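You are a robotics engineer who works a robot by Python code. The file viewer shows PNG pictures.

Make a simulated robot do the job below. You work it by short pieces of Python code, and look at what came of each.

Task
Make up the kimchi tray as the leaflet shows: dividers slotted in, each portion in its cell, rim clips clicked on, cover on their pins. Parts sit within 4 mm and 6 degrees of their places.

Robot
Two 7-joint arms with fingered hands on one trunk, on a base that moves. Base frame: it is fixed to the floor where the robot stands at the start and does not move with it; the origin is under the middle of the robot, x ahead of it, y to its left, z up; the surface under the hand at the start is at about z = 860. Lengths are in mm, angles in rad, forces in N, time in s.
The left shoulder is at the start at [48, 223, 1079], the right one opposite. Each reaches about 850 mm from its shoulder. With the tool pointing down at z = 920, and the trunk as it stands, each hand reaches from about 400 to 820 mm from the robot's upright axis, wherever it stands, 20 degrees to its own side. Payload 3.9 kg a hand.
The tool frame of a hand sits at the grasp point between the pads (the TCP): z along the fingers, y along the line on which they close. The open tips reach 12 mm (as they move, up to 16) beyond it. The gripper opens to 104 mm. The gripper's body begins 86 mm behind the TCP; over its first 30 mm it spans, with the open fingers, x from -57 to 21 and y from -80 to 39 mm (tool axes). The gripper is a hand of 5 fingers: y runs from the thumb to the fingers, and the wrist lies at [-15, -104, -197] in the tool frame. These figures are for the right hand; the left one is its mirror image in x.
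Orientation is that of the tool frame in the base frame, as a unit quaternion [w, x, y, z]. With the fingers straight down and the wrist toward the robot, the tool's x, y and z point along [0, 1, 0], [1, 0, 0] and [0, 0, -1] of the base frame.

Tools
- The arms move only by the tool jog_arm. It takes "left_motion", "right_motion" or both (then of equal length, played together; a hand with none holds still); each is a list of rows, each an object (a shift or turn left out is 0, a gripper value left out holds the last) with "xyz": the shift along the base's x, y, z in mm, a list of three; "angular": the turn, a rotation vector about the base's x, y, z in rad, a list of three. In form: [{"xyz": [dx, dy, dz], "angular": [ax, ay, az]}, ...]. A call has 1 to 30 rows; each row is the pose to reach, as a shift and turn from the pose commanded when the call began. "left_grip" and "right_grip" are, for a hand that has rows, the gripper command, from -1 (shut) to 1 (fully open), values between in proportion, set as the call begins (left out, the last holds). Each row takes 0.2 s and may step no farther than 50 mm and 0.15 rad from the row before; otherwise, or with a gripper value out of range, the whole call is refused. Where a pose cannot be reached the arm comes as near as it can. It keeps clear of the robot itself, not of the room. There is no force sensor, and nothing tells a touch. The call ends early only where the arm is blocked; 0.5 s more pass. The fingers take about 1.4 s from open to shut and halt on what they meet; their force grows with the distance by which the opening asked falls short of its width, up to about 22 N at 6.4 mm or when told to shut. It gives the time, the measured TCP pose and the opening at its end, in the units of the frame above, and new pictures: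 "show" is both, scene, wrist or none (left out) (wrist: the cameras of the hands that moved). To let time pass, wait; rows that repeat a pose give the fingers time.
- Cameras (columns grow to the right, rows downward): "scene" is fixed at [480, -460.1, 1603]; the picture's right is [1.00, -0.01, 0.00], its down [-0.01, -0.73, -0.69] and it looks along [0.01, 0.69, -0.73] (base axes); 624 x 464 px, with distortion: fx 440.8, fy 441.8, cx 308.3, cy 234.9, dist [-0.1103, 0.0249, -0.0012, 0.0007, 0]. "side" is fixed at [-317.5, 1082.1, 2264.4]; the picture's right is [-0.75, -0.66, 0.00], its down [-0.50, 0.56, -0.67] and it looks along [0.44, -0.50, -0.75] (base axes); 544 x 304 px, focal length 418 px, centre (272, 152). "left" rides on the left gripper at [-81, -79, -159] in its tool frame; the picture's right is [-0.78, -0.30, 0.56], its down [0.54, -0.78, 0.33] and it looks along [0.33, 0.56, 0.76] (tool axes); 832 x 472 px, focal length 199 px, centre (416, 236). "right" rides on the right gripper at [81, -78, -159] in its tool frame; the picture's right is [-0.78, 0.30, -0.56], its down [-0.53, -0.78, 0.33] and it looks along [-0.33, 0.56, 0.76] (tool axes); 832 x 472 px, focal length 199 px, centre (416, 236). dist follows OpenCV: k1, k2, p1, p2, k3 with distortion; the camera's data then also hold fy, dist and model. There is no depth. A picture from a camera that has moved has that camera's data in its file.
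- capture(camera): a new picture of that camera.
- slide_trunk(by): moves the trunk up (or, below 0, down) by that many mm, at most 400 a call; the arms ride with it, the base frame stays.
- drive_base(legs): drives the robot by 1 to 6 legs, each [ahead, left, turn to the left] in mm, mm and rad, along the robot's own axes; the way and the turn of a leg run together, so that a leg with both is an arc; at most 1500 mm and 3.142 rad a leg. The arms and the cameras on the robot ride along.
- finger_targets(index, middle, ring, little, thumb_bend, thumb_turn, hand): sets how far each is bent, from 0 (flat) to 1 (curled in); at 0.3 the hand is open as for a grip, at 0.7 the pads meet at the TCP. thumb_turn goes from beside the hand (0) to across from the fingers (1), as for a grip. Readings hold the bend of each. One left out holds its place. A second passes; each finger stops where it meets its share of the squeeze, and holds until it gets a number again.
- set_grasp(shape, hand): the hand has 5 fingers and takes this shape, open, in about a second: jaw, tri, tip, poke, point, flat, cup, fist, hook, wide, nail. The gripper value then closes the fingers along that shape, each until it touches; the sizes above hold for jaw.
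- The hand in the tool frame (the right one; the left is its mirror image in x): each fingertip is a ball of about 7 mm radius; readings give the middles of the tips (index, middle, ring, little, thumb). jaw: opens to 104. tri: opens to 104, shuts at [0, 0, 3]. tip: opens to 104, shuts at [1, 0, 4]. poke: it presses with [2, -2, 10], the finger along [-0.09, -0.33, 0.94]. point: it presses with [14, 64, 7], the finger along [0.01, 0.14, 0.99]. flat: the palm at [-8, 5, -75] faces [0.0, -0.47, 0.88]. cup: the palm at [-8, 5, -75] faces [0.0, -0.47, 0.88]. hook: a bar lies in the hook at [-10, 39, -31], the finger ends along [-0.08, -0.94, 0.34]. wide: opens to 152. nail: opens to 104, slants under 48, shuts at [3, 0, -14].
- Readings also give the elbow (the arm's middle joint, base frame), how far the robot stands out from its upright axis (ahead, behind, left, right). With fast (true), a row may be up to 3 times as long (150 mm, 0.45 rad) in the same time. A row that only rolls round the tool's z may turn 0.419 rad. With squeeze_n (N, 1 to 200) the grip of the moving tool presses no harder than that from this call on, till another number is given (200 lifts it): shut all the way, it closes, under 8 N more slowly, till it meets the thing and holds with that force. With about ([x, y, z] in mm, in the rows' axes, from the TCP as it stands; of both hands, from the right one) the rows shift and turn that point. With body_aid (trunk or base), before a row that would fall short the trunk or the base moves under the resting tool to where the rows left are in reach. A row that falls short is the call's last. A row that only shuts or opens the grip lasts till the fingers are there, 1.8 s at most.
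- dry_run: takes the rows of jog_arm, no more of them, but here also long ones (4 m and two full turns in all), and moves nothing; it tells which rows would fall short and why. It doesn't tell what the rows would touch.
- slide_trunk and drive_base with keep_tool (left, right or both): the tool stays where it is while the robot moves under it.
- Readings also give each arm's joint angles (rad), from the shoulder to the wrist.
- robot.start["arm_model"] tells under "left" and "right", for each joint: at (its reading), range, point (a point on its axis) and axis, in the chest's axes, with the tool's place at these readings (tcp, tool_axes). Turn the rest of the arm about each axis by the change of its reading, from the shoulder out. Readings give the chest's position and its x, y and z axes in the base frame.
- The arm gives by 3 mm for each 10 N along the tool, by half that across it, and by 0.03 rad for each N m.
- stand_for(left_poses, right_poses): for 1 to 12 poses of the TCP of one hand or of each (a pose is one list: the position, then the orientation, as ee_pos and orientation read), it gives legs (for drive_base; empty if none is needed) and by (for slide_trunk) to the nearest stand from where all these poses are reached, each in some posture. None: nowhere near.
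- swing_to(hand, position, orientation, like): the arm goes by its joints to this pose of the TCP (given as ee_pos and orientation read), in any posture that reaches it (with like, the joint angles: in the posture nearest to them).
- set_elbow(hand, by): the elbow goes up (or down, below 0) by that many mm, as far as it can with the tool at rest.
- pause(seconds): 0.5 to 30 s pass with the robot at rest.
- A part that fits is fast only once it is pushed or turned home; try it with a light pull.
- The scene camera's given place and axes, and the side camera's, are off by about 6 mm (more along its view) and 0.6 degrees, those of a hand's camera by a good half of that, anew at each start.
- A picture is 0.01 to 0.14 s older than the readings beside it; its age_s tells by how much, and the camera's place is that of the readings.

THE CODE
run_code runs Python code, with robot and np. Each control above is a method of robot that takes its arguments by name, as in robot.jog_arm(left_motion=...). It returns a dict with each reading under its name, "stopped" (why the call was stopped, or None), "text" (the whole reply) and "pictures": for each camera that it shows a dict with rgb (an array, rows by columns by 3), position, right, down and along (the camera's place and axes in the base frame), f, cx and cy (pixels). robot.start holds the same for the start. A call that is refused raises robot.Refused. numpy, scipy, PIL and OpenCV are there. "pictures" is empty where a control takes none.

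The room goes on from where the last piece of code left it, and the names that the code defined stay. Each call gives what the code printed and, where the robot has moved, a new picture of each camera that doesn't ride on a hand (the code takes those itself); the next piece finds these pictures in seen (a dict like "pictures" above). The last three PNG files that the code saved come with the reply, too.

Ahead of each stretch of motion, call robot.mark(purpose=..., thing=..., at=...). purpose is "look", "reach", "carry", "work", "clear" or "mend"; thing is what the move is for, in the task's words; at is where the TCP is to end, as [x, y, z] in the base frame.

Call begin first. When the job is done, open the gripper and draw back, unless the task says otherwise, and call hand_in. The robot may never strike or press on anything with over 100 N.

Request:
begin()

```text
The code runs in /workdir/runs/start0.
time: 0.0
left_ee_pos: [418.1, 379.3, 1090.9]
left_orientation: [0.0, 0.707, 0.708, -0.002]
left_gripper_width: 103.5
left_shape: jaw
left_bend: [0.3, 0.3, 0.3, 0.3, 0.3, 0.97]
left_fingertips: [[-6.8, 58.7, 3.1], [11.3, 59.2, 3.6], [27.7, 59.5, 0.1], [42.3, 56.7, -19.6], [-0.6, -59.5, 2.1]]
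left_joint angles: [1.316, 1.126, -0.253, 1.986, 1.328, -2.012, 0.536]
left_elbow: [189.1, 516.0, 1043.9]
right_ee_pos: [436.5, 10.3, 1109.8]
right_orientation: [0.001, 0.707, 0.707, -0.001]
right_gripper_width: 103.7
right_shape: jaw
right_bend: [0.3, 0.3, 0.3, 0.3, 0.3, 0.97]
right_fingertips: [[6.2, 57.4, 3.1], [-11.2, 59.0, 3.7], [-28.2, 58.3, -0.4], [-43.1, 57.8, -19.2], [0.2, -58.7, 2.0]]
right_joint angles: [2.054, 0.255, -1.192, 1.796, -1.794, 1.918, -1.693]
right_elbow: [350.3, -290.9, 1197.1]
trunk travel left (down, up): [-200.0, 191.0]
robot x, y, heading: [0.4, -0.9, -0.001]
stands out: [513.0, 415.0, 596.0, 350.0]
chest position: [9.5, 1.2, 1083.2]
chest axes: [[0.9912, -0.0002, -0.1327], [0.0, 1.0, -0.0018], [0.1327, 0.0017, 0.9912]]
at 0 s; pictures: scene, side
```

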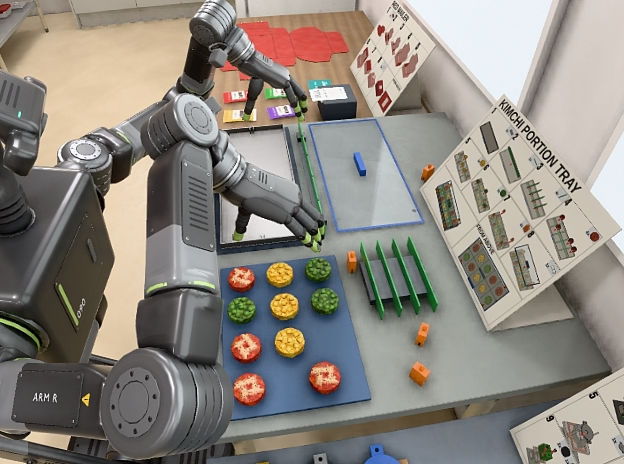

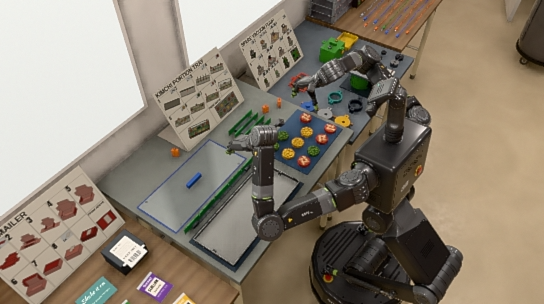

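```python
import cv2, os, json
from PIL import Image
print(os.getcwd())
print({k:(v if k not in('pictures','text') else None) for k,v in robot.start.items()})
P={}
for c in ['scene','side','left','right']:
    r=robot.capture(camera=c)
    P[c]=r['pictures'][c]
    print(c,{k:v for k,v in P[c].items() if k!='rgb'})
def save(name,img,s=1):
    if s!=1: img=cv2.resize(img,None,fx=s,fy=s,interpolation=cv2.INTER_CUBIC)
    Image.fromarray(img).save(name)
save('scene0.png',P['scene']['rgb'],2.5)
save('left0.png',P['left']['rgb'],2)
save('right0.png',P['right']['rgb'],2)
```

```text
/workdir/runs/start0
{'stopped': None, 'text': None, 'time': 0.0, 'left_ee_pos': [418.1, 379.3, 1090.9], 'left_orientation': [0.0, 0.707, 0.708, -0.002], 'left_gripper_width': 103.5, 'left_shape': 'jaw', 'left_bend': [0.3, 0.3, 0.3, 0.3, 0.3, 0.97], 'left_fingertips': [[-6.8, 58.7, 3.1], [11.3, 59.2, 3.6], [27.7, 59.5, 0.1], [42.3, 56.7, -19.6], [-0.6, -59.5, 2.1]], 'left_joint angles': [1.316, 1.126, -0.253, 1.986, 1.328, -2.012, 0.536], 'left_elbow': [189.1, 516.0, 1043.9], 'right_ee_pos': [436.5, 10.3, 1109.8], 'right_orientation': [0.001, 0.707, 0.707, -0.001], 'right_gripper_width': 103.7, 'right_shape': 'jaw', 'right_bend': [0.3, 0.3, 0.3, 0.3, 0.3, 0.97], 'right_fingertips': [[6.2, 57.4, 3.1], [-11.2, 59.0, 3.7], [-28.2, 58.3, -0.4], [-43.1, 57.8, -19.2], [0.2, -58.7, 2.0]], 'right_joint angles': [2.054, 0.255, -1.192, 1.796, -1.794, 1.918, -1.693], 'right_elbow': [350.3, -290.9, 1197.1], 'trunk travel left (down, up)': [-200.0, 191.0], 'robot x, y, heading': [0.4, -0.9, -0.001], 'stands out': [513.0, 415.0, 596.0, 350.0], 'chest position': [9.5, 1.2, 1083.2], 'chest axes': [[0.9912, -0.0002, -0.1327], [0.0, 1.0, -0.0018], [0.1327, 0.0017, 0.9912]], 'pictures': None, 'arm_model': {'left': {'at':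 [1.3158, 1.12539, -0.25237, 1.98549, 1.32802, -2.01184, 0.53651], 'range': [[-1.15192, 2.96706], [-0.40143, 2.56563], [-2.56563, 2.56563], [0.03491, 2.51327], [-2.86234, 2.86234], [-2.00713, 2.00713], [-3.00197, 3.00197]], 'point': [[38.4, 151.6, 0.7], [38.4, 221.2, 0.9], [79.4, 309.9, -9.6], [184.2, 514.7, -16.4], [220.1, 485.5, 70.9], [272.4, 390.2, 245.4], [311.0, 390.3, 206.3]], 'axis': [[0.0002, -1.0, -0.0017], [0.251, -0.0016, 0.968], [-0.4169, -0.9027, 0.1066], [0.7833, -0.4162, -0.4618], [-0.2541, 0.4635, -0.8489], [-0.3624, -0.8594, -0.3608], [-0.7024, -0.0026, 0.7118]], 'slides': [False, False, False, False, False, False, False], 'tcp': [402.1, 375.8, 63.7], 'tool_axes': [[-0.0016, 1.0, 0.002], [0.9912, 0.0013, 0.1326], [0.1326, 0.0022, -0.9912]]}, 'right': {'at': [2.05495, 0.25499, -1.19223, 1.79682, -1.7942, 1.91881, -1.69314], 'range': [[-1.15192, 2.96706], [-0.40143, 2.56563], [-2.56563, 2.56563], [0.03491, 2.51327], [-2.86234, 2.86234], [-2.00713, 2.00713], [-3.00197, 3.00197]], 'point': [[38.5, -155.4, 0.2], [38.5, -224.9, 0.1], [122.6, -249.8, 44.4], [319.6, -289.8, 156.7], [321.1, -200.5, 198.9], [288.6, -8.8, 265.9], [327.2, -8.7, 226.7]], 'axis': [[0.0002, -1.0, -0.0017], [0.4667, 0.0016, -0.8844], [0.8559, -0.2528, 0.4512], [-0.516, -0.3592, 0.7776], [-0.1581, 0.9322, 0.3256], [-0.7066, 0.1235, -0.6968], [0.7023, 0.002, -0.7119]], 'slides': [False, False, False, False, False, False, False], 'tcp': [418.2, 6.7, 84.3], 'tool_axes': [[-0.0004, 1.0, 0.0024], [0.9912, 0.0001, 0.1325], [0.1325, 0.0025, -0.9912]]}}}
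scene {'position': array([ 480. , -460.1, 1603. ]), 'right': array([ 0.9999, -0.0133,  0.    ]), 'down': array([-0.0097, -0.7264, -0.6872]), 'along': array([ 0.0091,  0.6871, -0.7265]), 'f': 440.8, 'cx': 308.3, 'cy': 234.9, 'fy': 441.8, 'dist': array([-0.1103,  0.0249, -0.0012,  0.0007,  0.    ]), 'model': 'radial', 'age_s': 0.045}
side {'position': array([-317.5, 1082.1, 2264.4]), 'right': array([-0.7479, -0.6638,  0.    ]), 'down': array([-0.4952,  0.558 , -0.6659]), 'along': array([ 0.442 , -0.498 , -0.7461]), 'f': 417.6, 'cx': 272.0, 'cy': 152.0, 'age_s': 0.028}
left {'position': array([ 339.8,  297.7, 1248.5]), 'right': array([-0.2965, -0.7766, -0.5558]), 'down': array([-0.7785,  0.5336, -0.3305]), 'along': array([ 0.5533,  0.3347, -0.7628]), 'f': 199.0, 'cx': 416.0, 'cy': 236.0, 'age_s': 0.035}
right {'position': array([ 359.5,   90.7, 1267.6]), 'right': array([ 0.2953, -0.7755,  0.558 ]), 'down': array([-0.7785, -0.5338, -0.33  ]), 'along': array([ 0.5538, -0.337 , -0.7614]), 'f': 199.0, 'cx': 416.0, 'cy': 236.0, 'age_s': 0.025}
at 0 s; pictures: scene0.png, left0.png, right0.png
```

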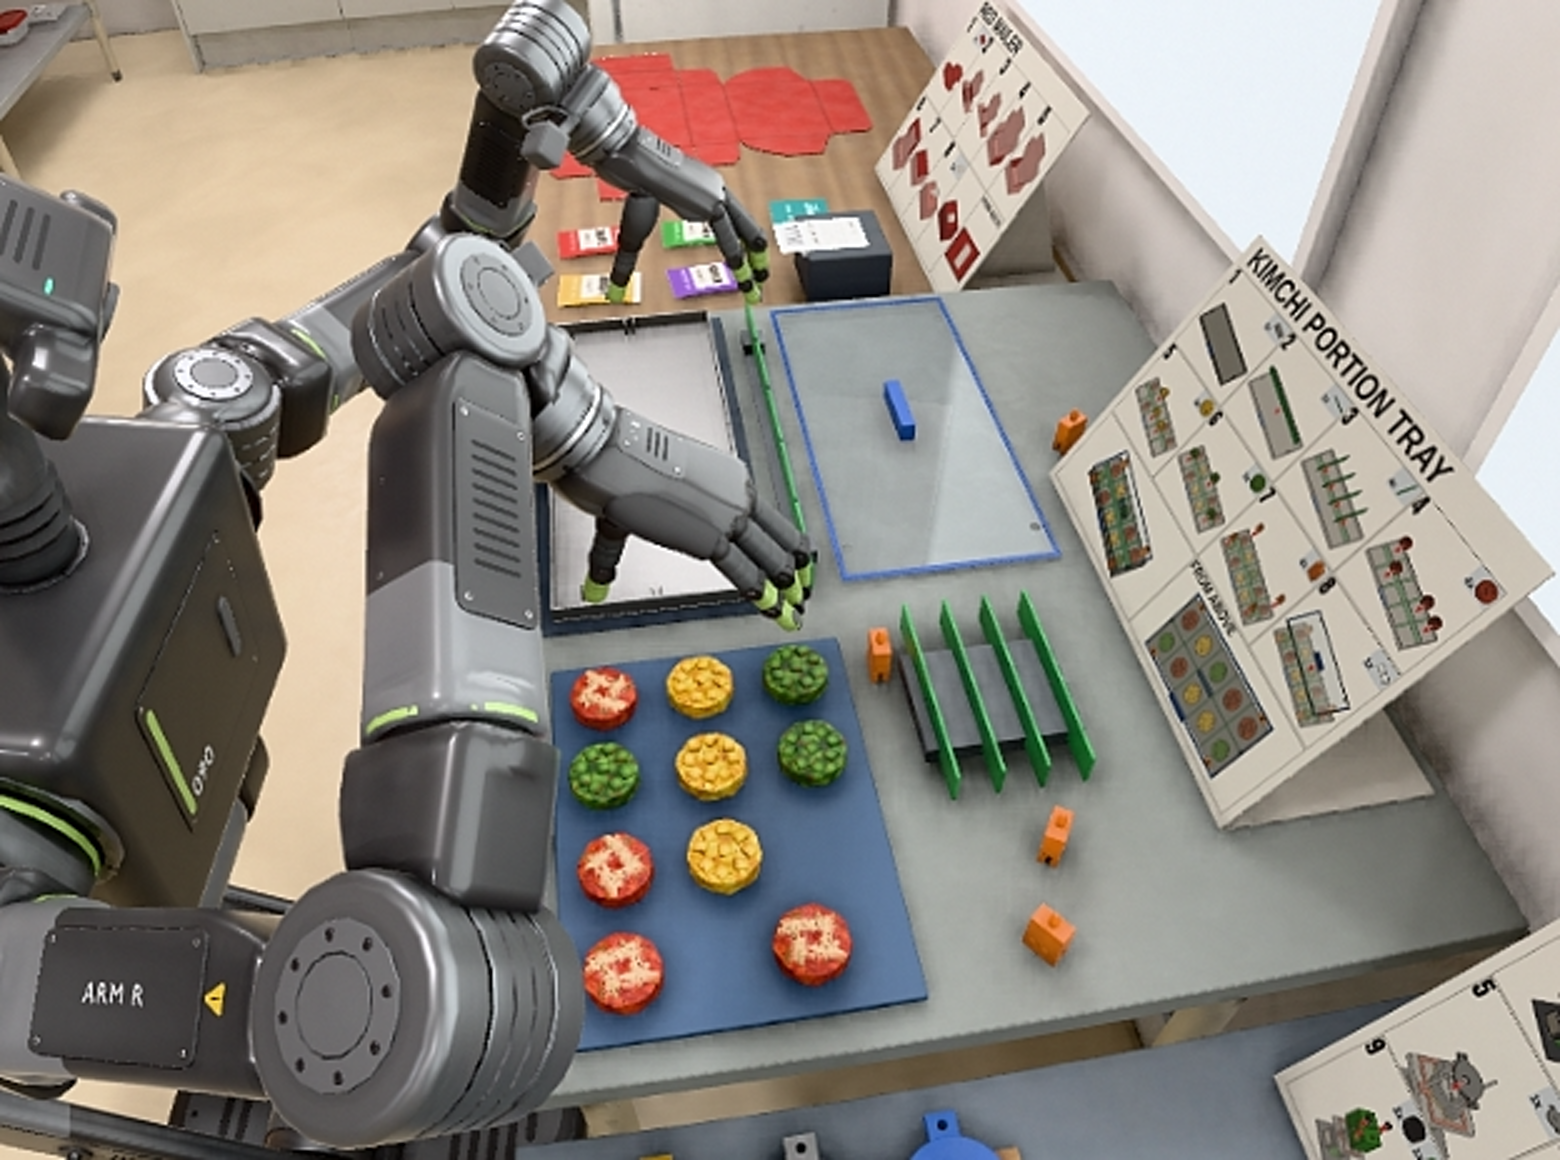

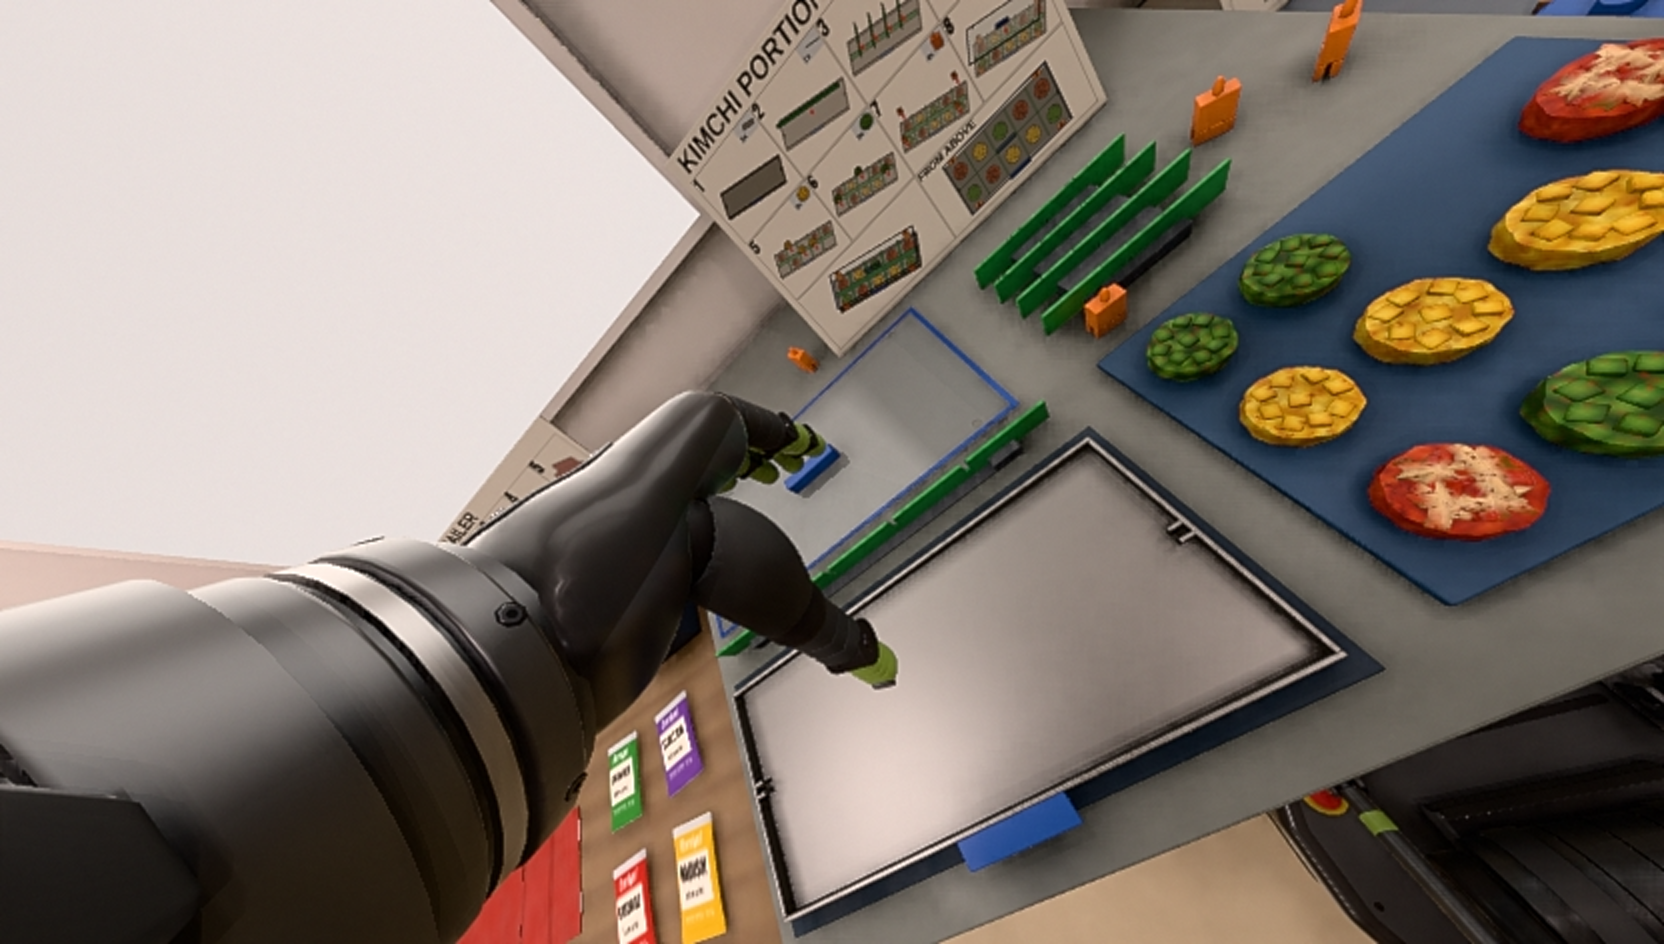

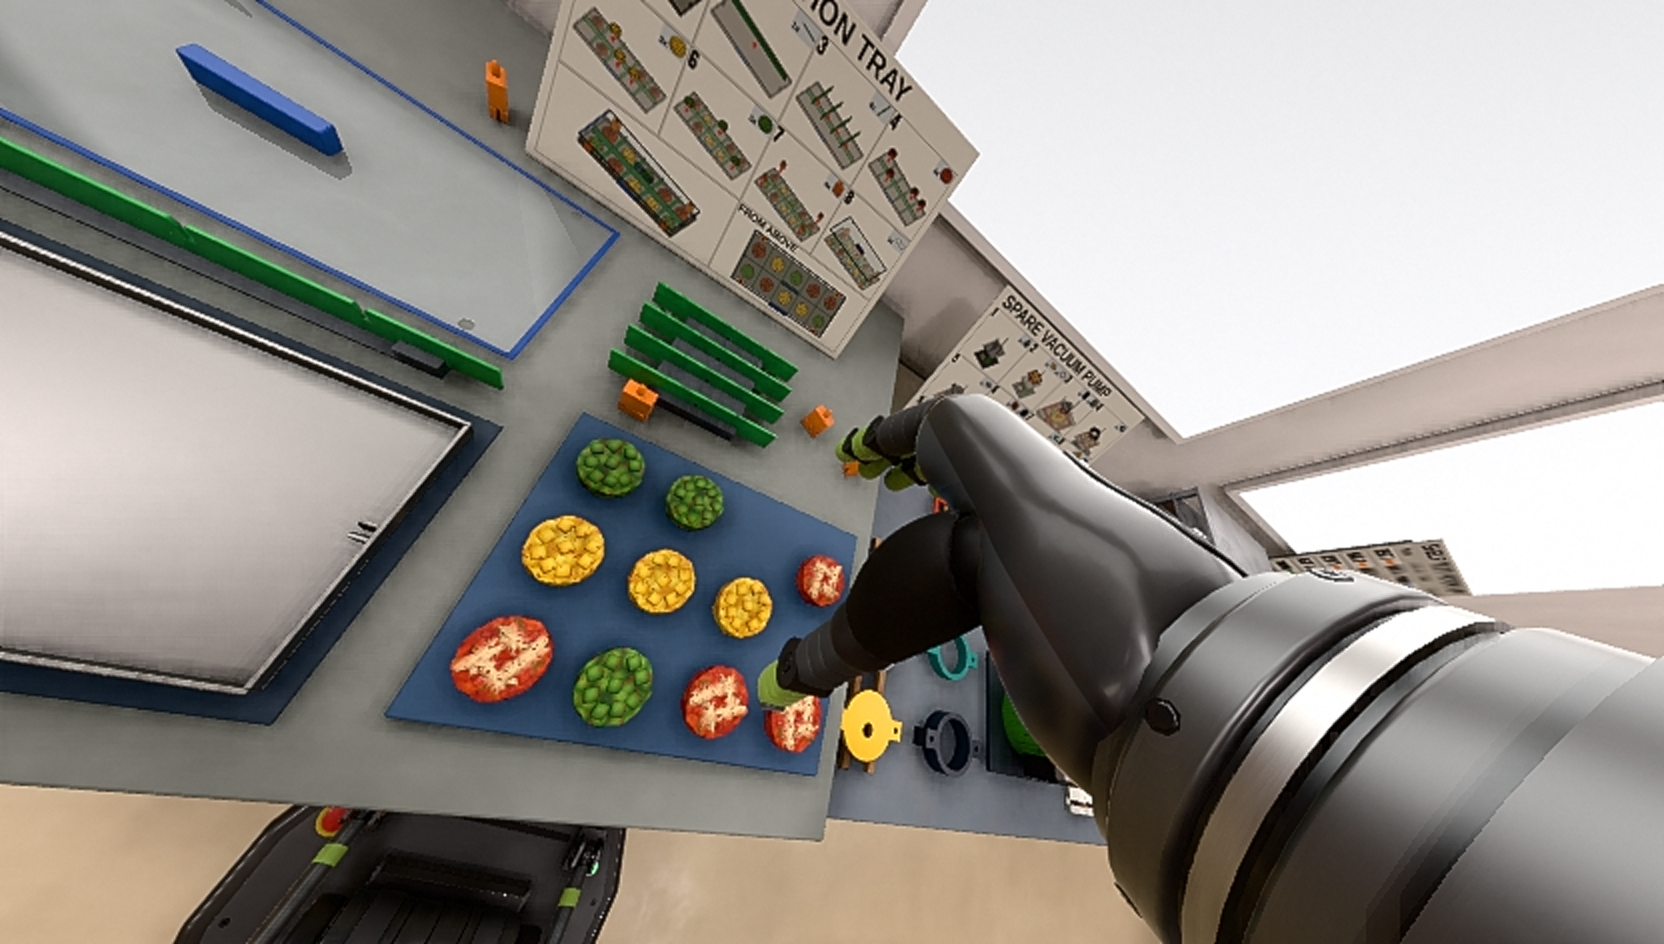

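```python
from scipy.spatial.transform import Rotation as Rot
def proj(p,X):
    X=np.asarray(X,float); d=X-p['position']
    z=d@p['along']; x=(d@p['right'])/z; y=(d@p['down'])/z
    if 'dist' in p and p['dist'] is not None:
        k1,k2,p1,p2,k3=p['dist']; r2=x*x+y*y
        f=1+k1*r2+k2*r2*r2+k3*r2**3
        x,y=x*f+2*p1*x*y+p2*(r2+2*x*x), y*f+p1*(r2+2*y*y)+2*p2*x*y
    return np.stack([p['cx']+p['f']*x,p['cy']+p.get('fy',p['f'])*y],-1)
def ray(p,uv):
    u,v=uv
    x=(u-p['cx'])/p['f']; y=(v-p['cy'])/p.get('fy',p['f'])
    if 'dist' in p and p['dist'] is not None:
        k1,k2,p1,p2,k3=p['dist']; x0,y0=x,y
        for i in range(30):
            r2=x*x+y*y; f=1+k1*r2+k2*r2*r2+k3*r2**3
            x,y=(x0-2*p1*x*y-p2*(r2+2*x*x))/f,(y0-p1*(r2+2*y*y)-2*p2*x*y)/f
    d=p['along']+x*p['right']+y*p['down']
    return d/np.linalg.norm(d)
def onz(p,uv,z):
    d=ray(p,uv); return p['position']+d*(z-p['position'][2])/d[2]
def tri(obs):
    A=np.zeros((3,3));b=np.zeros(3)
    for p,uv in obs:
        d=ray(p,uv); M=np.eye(3)-np.outer(d,d); A+=M; b+=M@p['position']
    X=np.linalg.solve(A,b)
    return X,[np.round(proj(p,X)-np.array(uv),1) for p,uv in obs]
def warp(p,O,U,V,w,h):
    # O origin, U,V vector per pixel
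    jj,ii=np.meshgrid(np.arange(w),np.arange(h))
    X=np.array(O)+jj[...,None]*np.array(U)+ii[...,None]*np.array(V)
    uv=proj(p,X).astype(np.float32)
    return cv2.remap(p['rgb'],uv[...,0],uv[...,1],cv2.INTER_CUBIC)
def crop(p,x0,y0,x1,y1,s,grid=True,step=10):
    img=p['rgb'] if isinstance(p,dict) else p
    M=np.array([[s,0,-x0*s],[0,s,-y0*s]],float)
    o=cv2.warpAffine(img,M,(int((x1-x0)*s),int((y1-y0)*s)),flags=cv2.INTER_CUBIC)
    if grid:
        for x in range((x0//step+1)*step,x1,step):
            cv2.line(o,(int((x-x0)*s),0),(int((x-x0)*s),8),(255,255,0),1); cv2.putText(o,str(x),(int((x-x0)*s)-12,20),0,0.4,(255,255,0),1)
        for y in range((y0//step+1)*step,y1,step):
            cv2.line(o,(0,int((y-y0)*s)),(8,int((y-y0)*s)),(255,255,0),1); cv2.putText(o,str(y),(10,int((y-y0)*s)+4),0,0.4,(255,255,0),1)
    return o
# leaflet homography from scene
src=np.float32([[1259,235],[1555,573],[1224,826],[1050,472]])/2.5
def rect(img,src,w=1500,h=1100):
    H=cv2.getPerspectiveTransform(np.float32(src),np.float32([[0,0],[w,0],[w,h],[0,h]]))
    return cv2.warpPerspective(img,H,(w,h),flags=cv2.INTER_CUBIC)
save('leaf_scene.png',rect(P['scene']['rgb'],src))
save('leaf_r.png',crop(P['right'],255,0,500,190,6,False))
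save('leaf_l.png',crop(P['left'],325,0,560,185,6,False))
```

```text
at 0 s; pictures: leaf_scene.png, leaf_r.png, leaf_l.png
```

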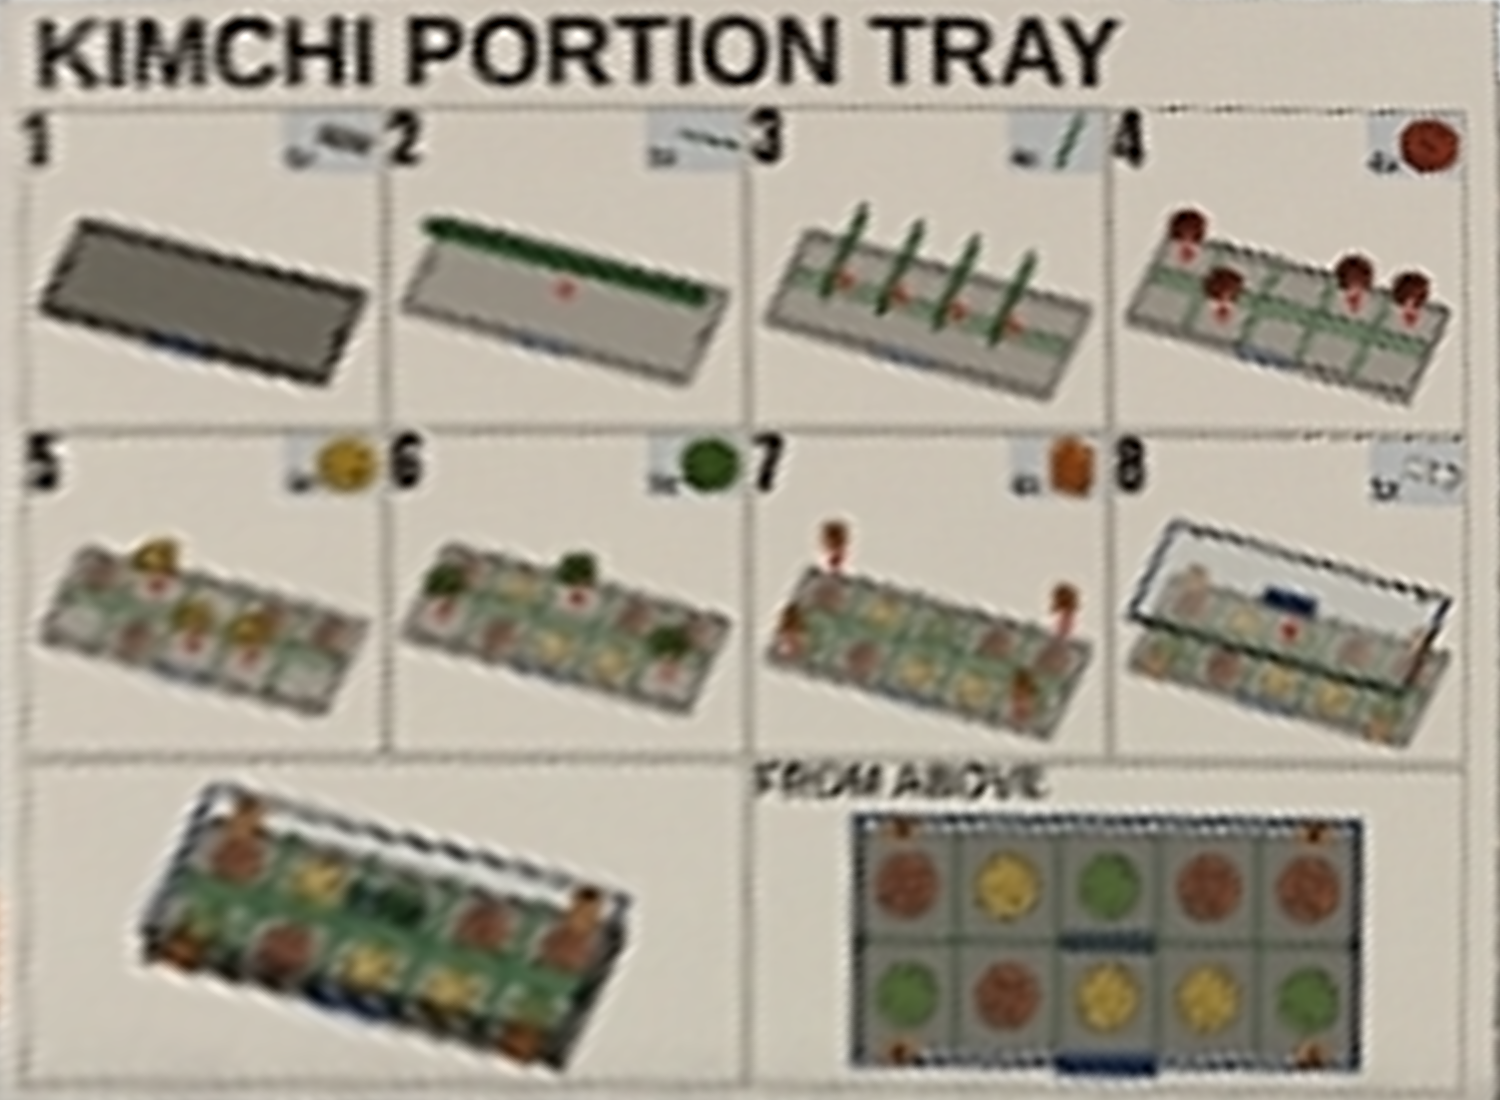

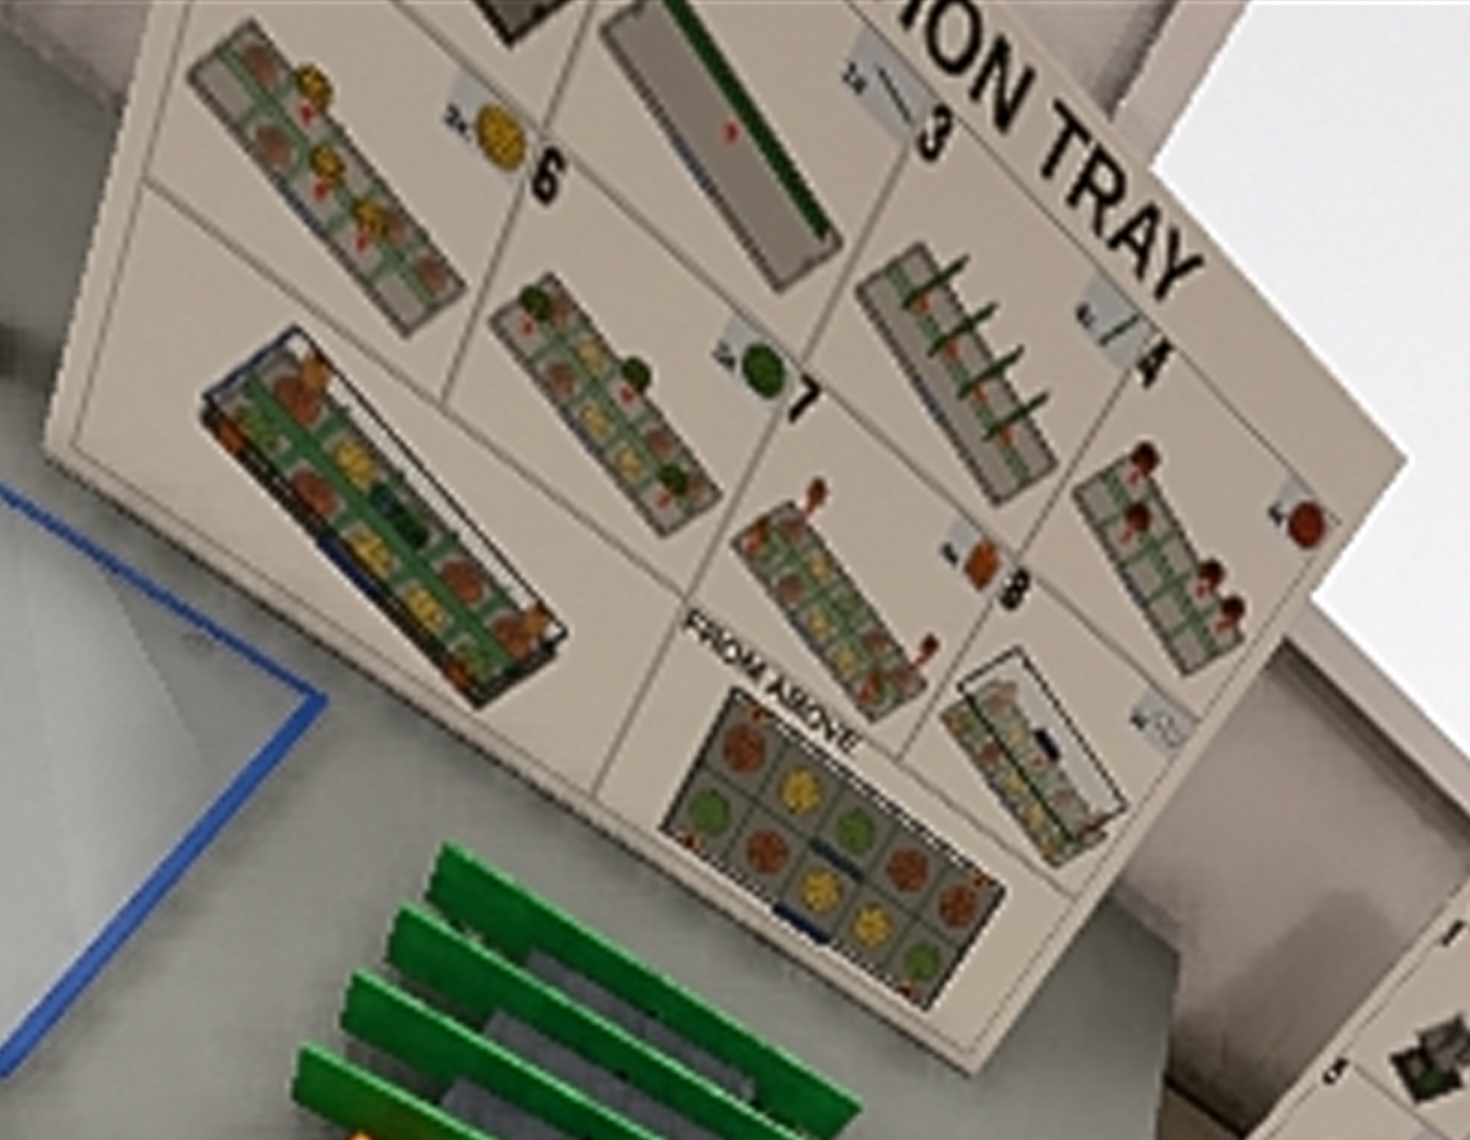

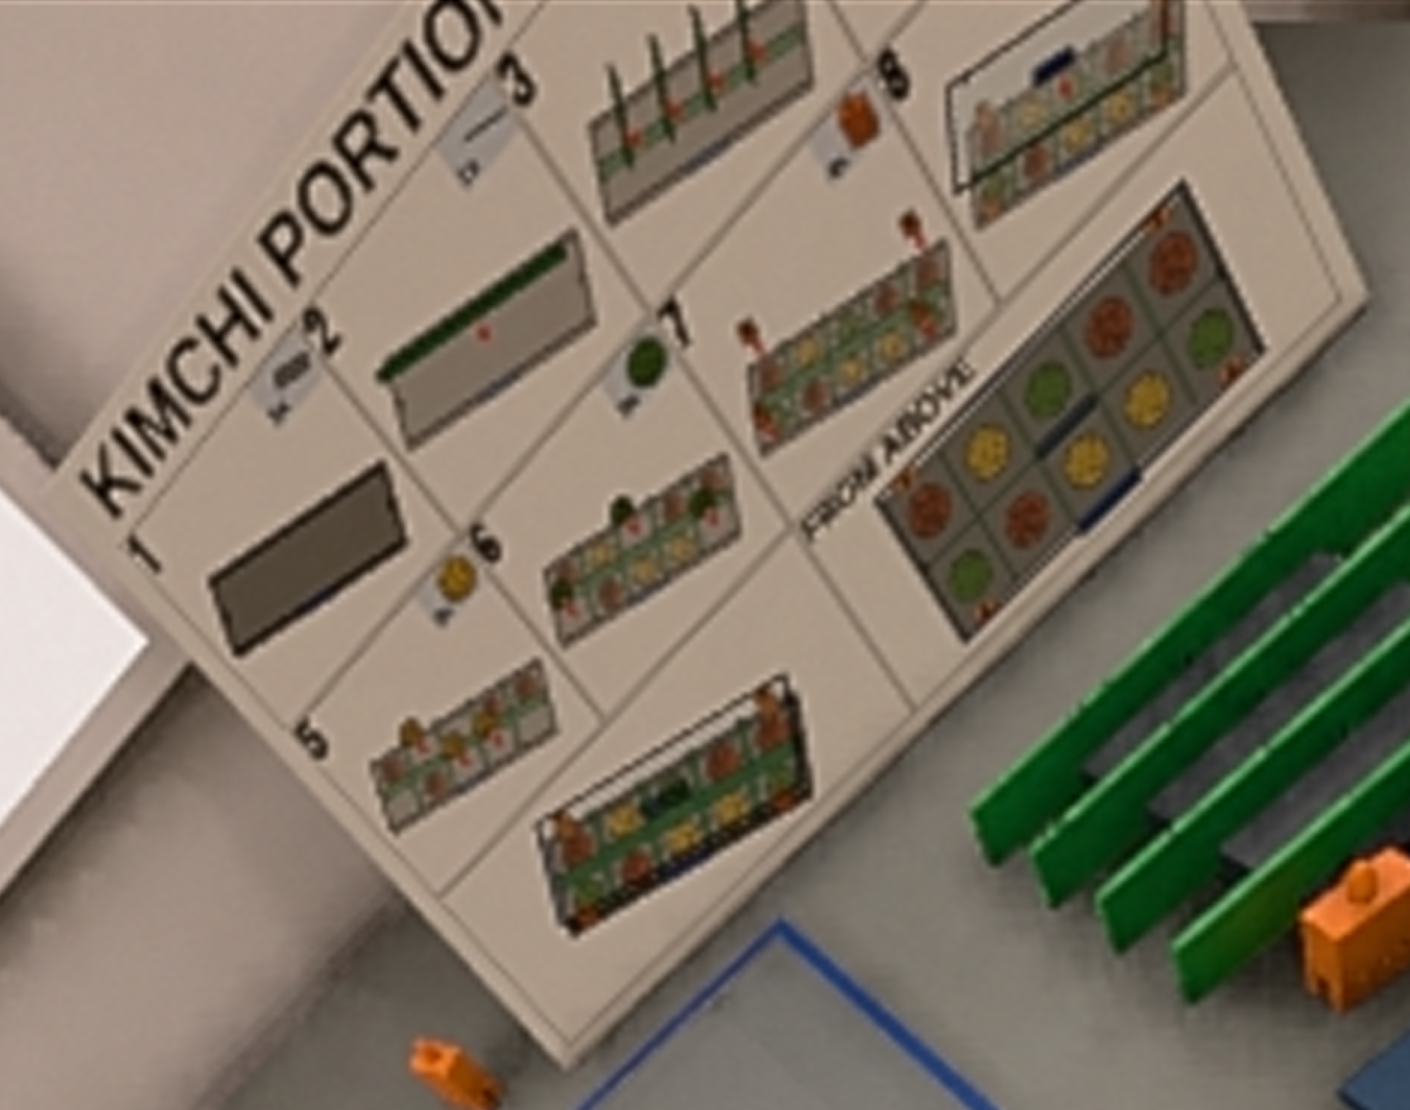

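```python
def ortho(p,z,x0,x1,y0,y1,s,step=50,grid=True):
    # picture: up = +x, left = +y
    w=int((y1-y0)*s);h=int((x1-x0)*s)
    o=warp(p,[x1,y1,z],[0,-1/s,0],[-1/s,0,0],w,h).copy()
    if grid:
        for y in np.arange(np.ceil(y0/step)*step,y1,step):
            c=int(round((y1-y)*s)); cv2.putText(o,str(int(y)),(c-12,12),0,0.4,(255,255,0),1)
            for x in np.arange(np.ceil(x0/step)*step,x1,step):
                r=int(round((x1-x)*s)); cv2.drawMarker(o,(c,r),(0,255,255),cv2.MARKER_CROSS,7,1)
        for x in np.arange(np.ceil(x0/step)*step,x1,step):
            r=int(round((x1-x)*s)); cv2.putText(o,str(int(x)),(2,r+4),0,0.4,(255,255,0),1)
    return o
for c in ['scene','left','right']:
    save('o_'+c+'.png',ortho(P[c],860,250,950,-250,700,1.6))
```

```text
at 0 s; pictures: o_scene.png, o_left.png, o_right.png
```

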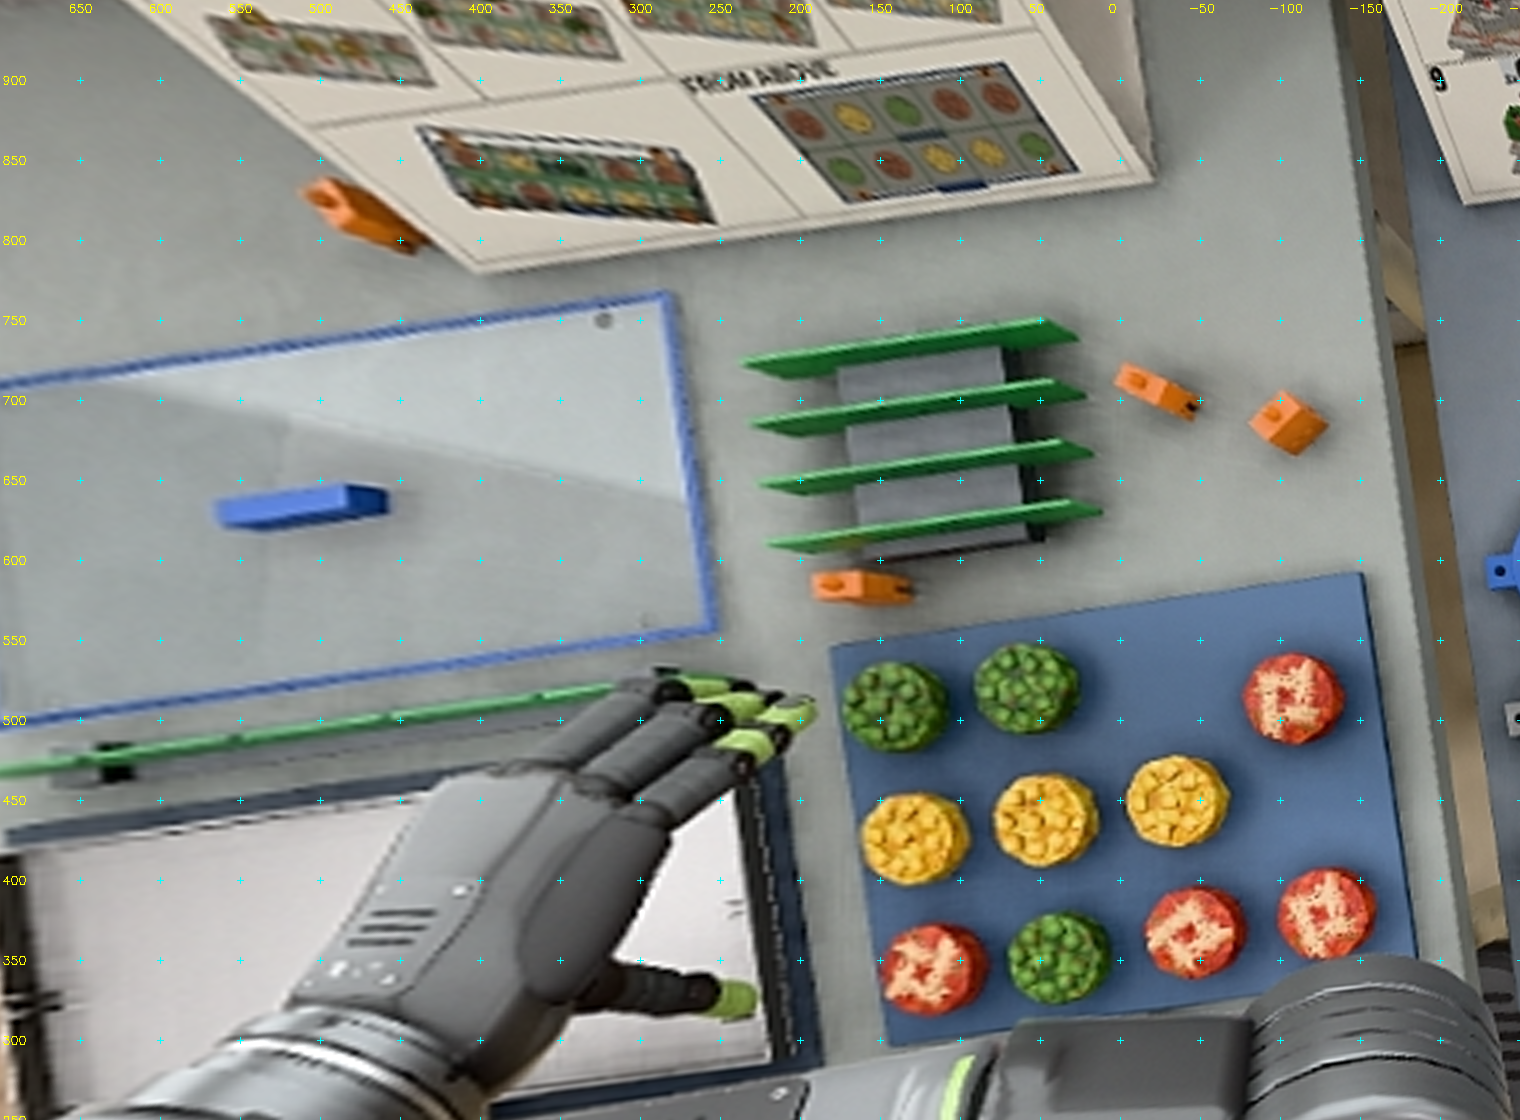

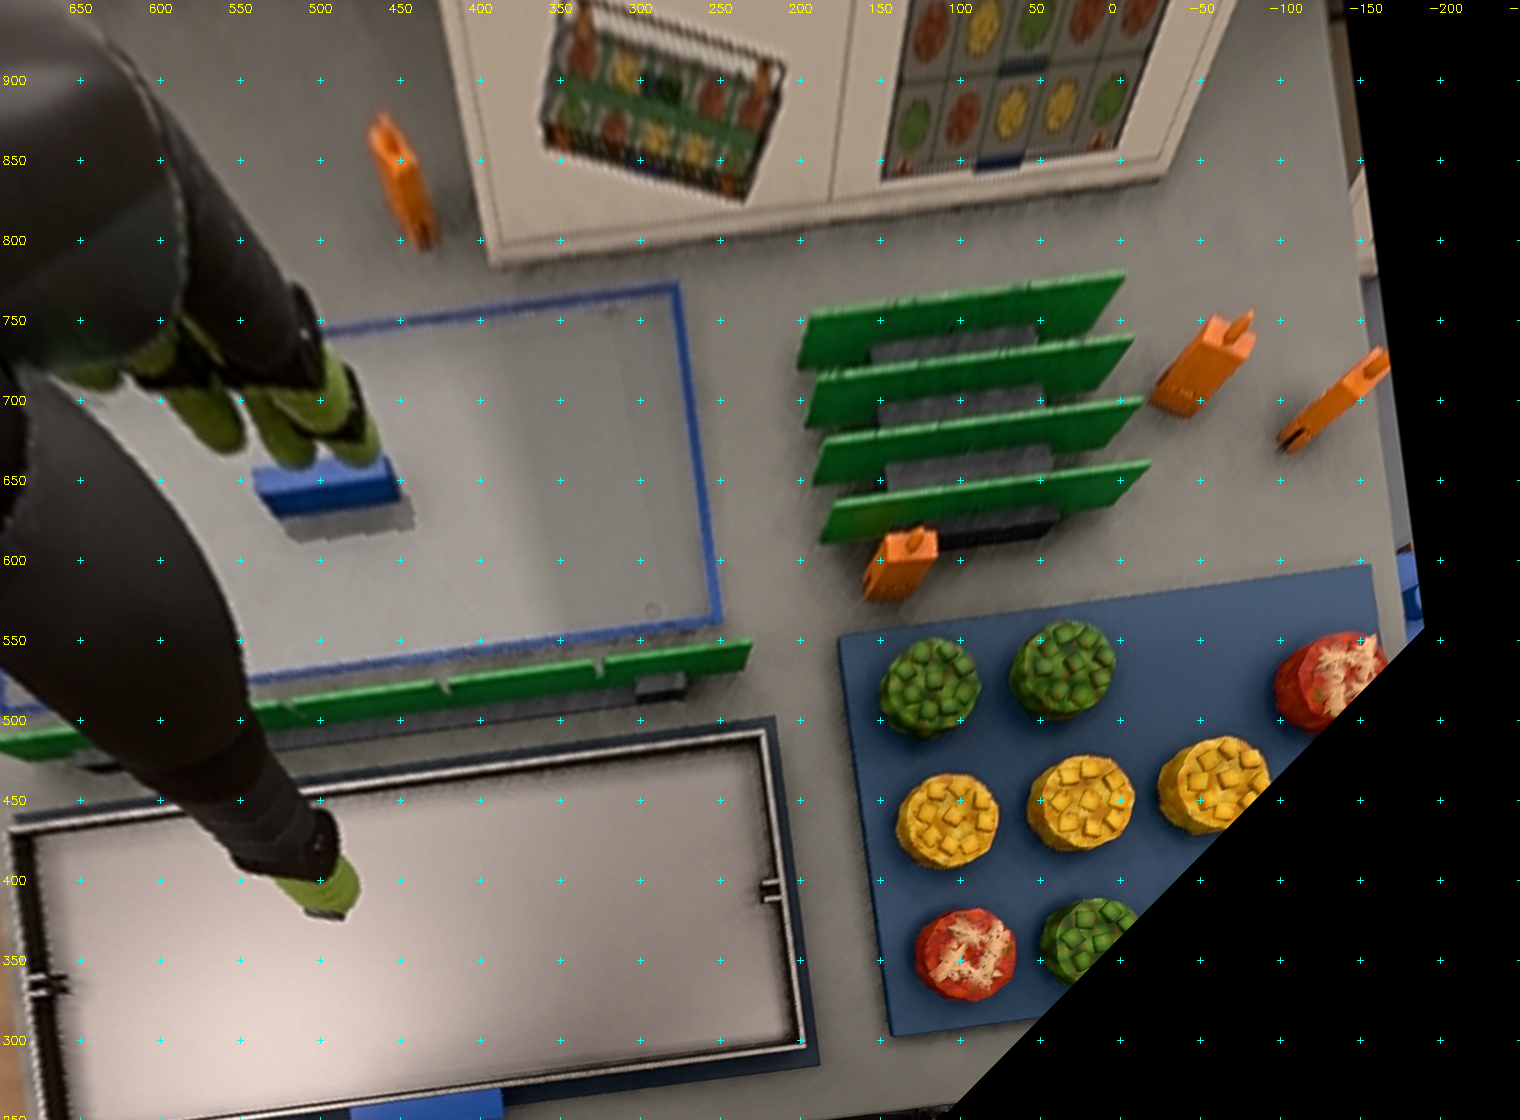

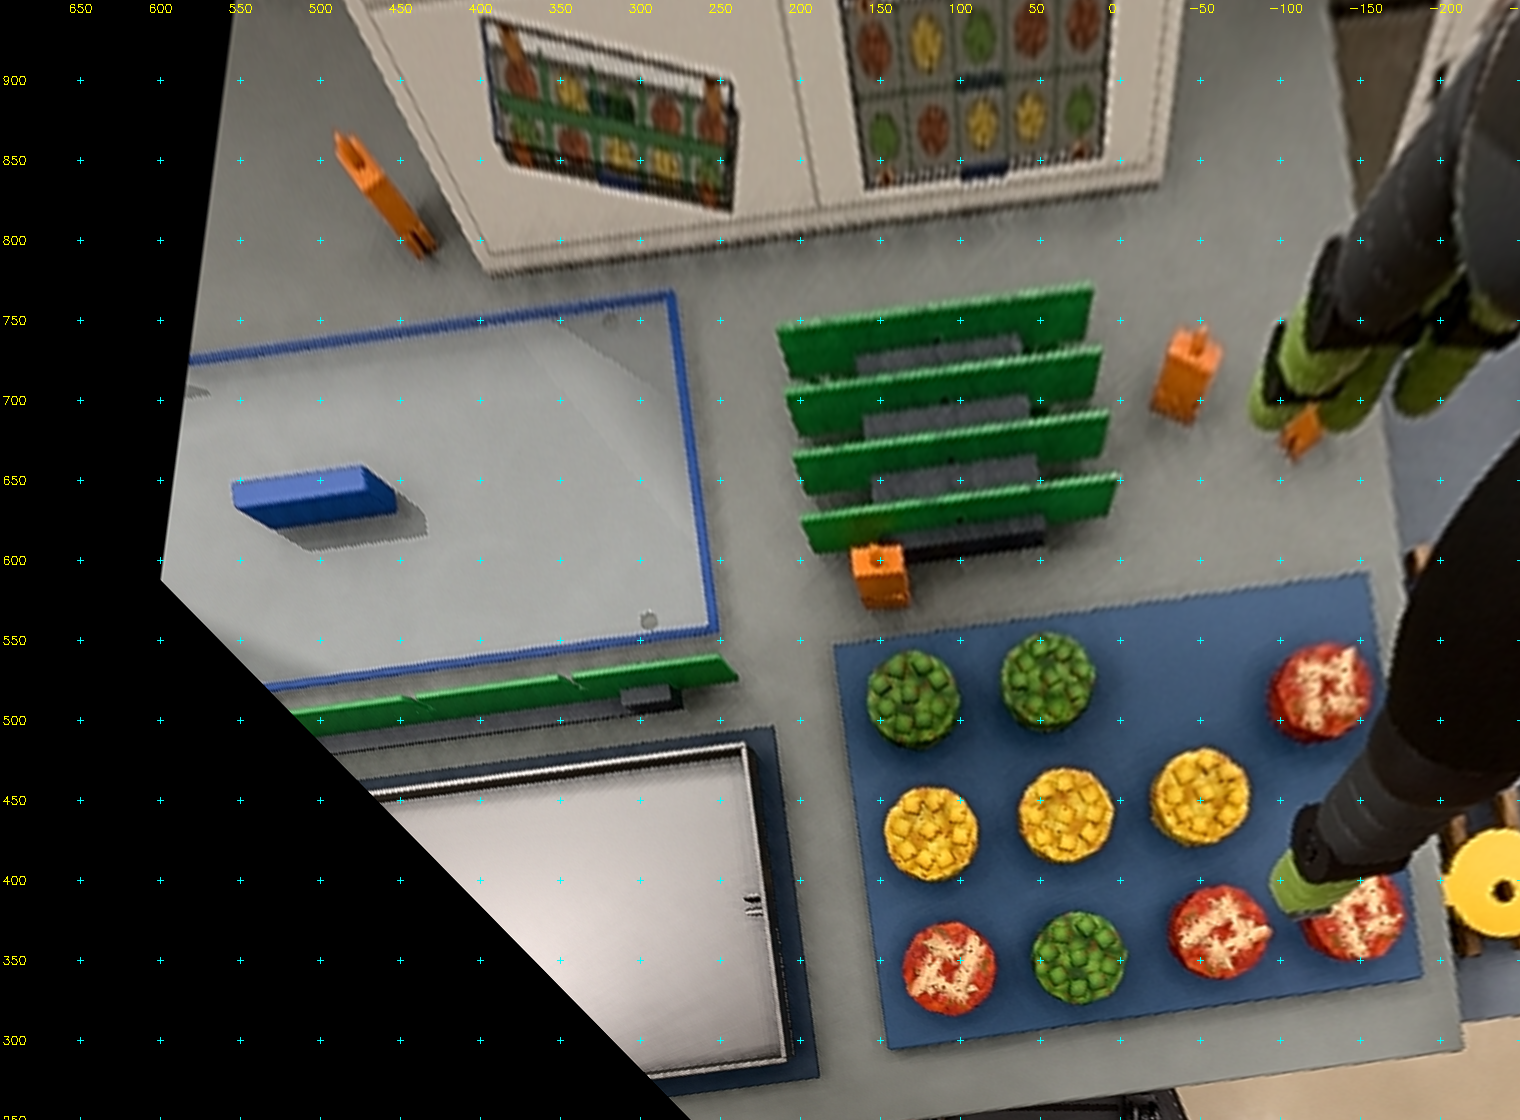

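```python
save('a.png',crop(P['left'],480,130,700,350,6))
save('b.png',crop(P['left'],340,280,560,472,6))
save('c.png',crop(P['right'],150,120,440,370,5))
```

```text
at 0 s; pictures: a.png, b.png, c.png
```

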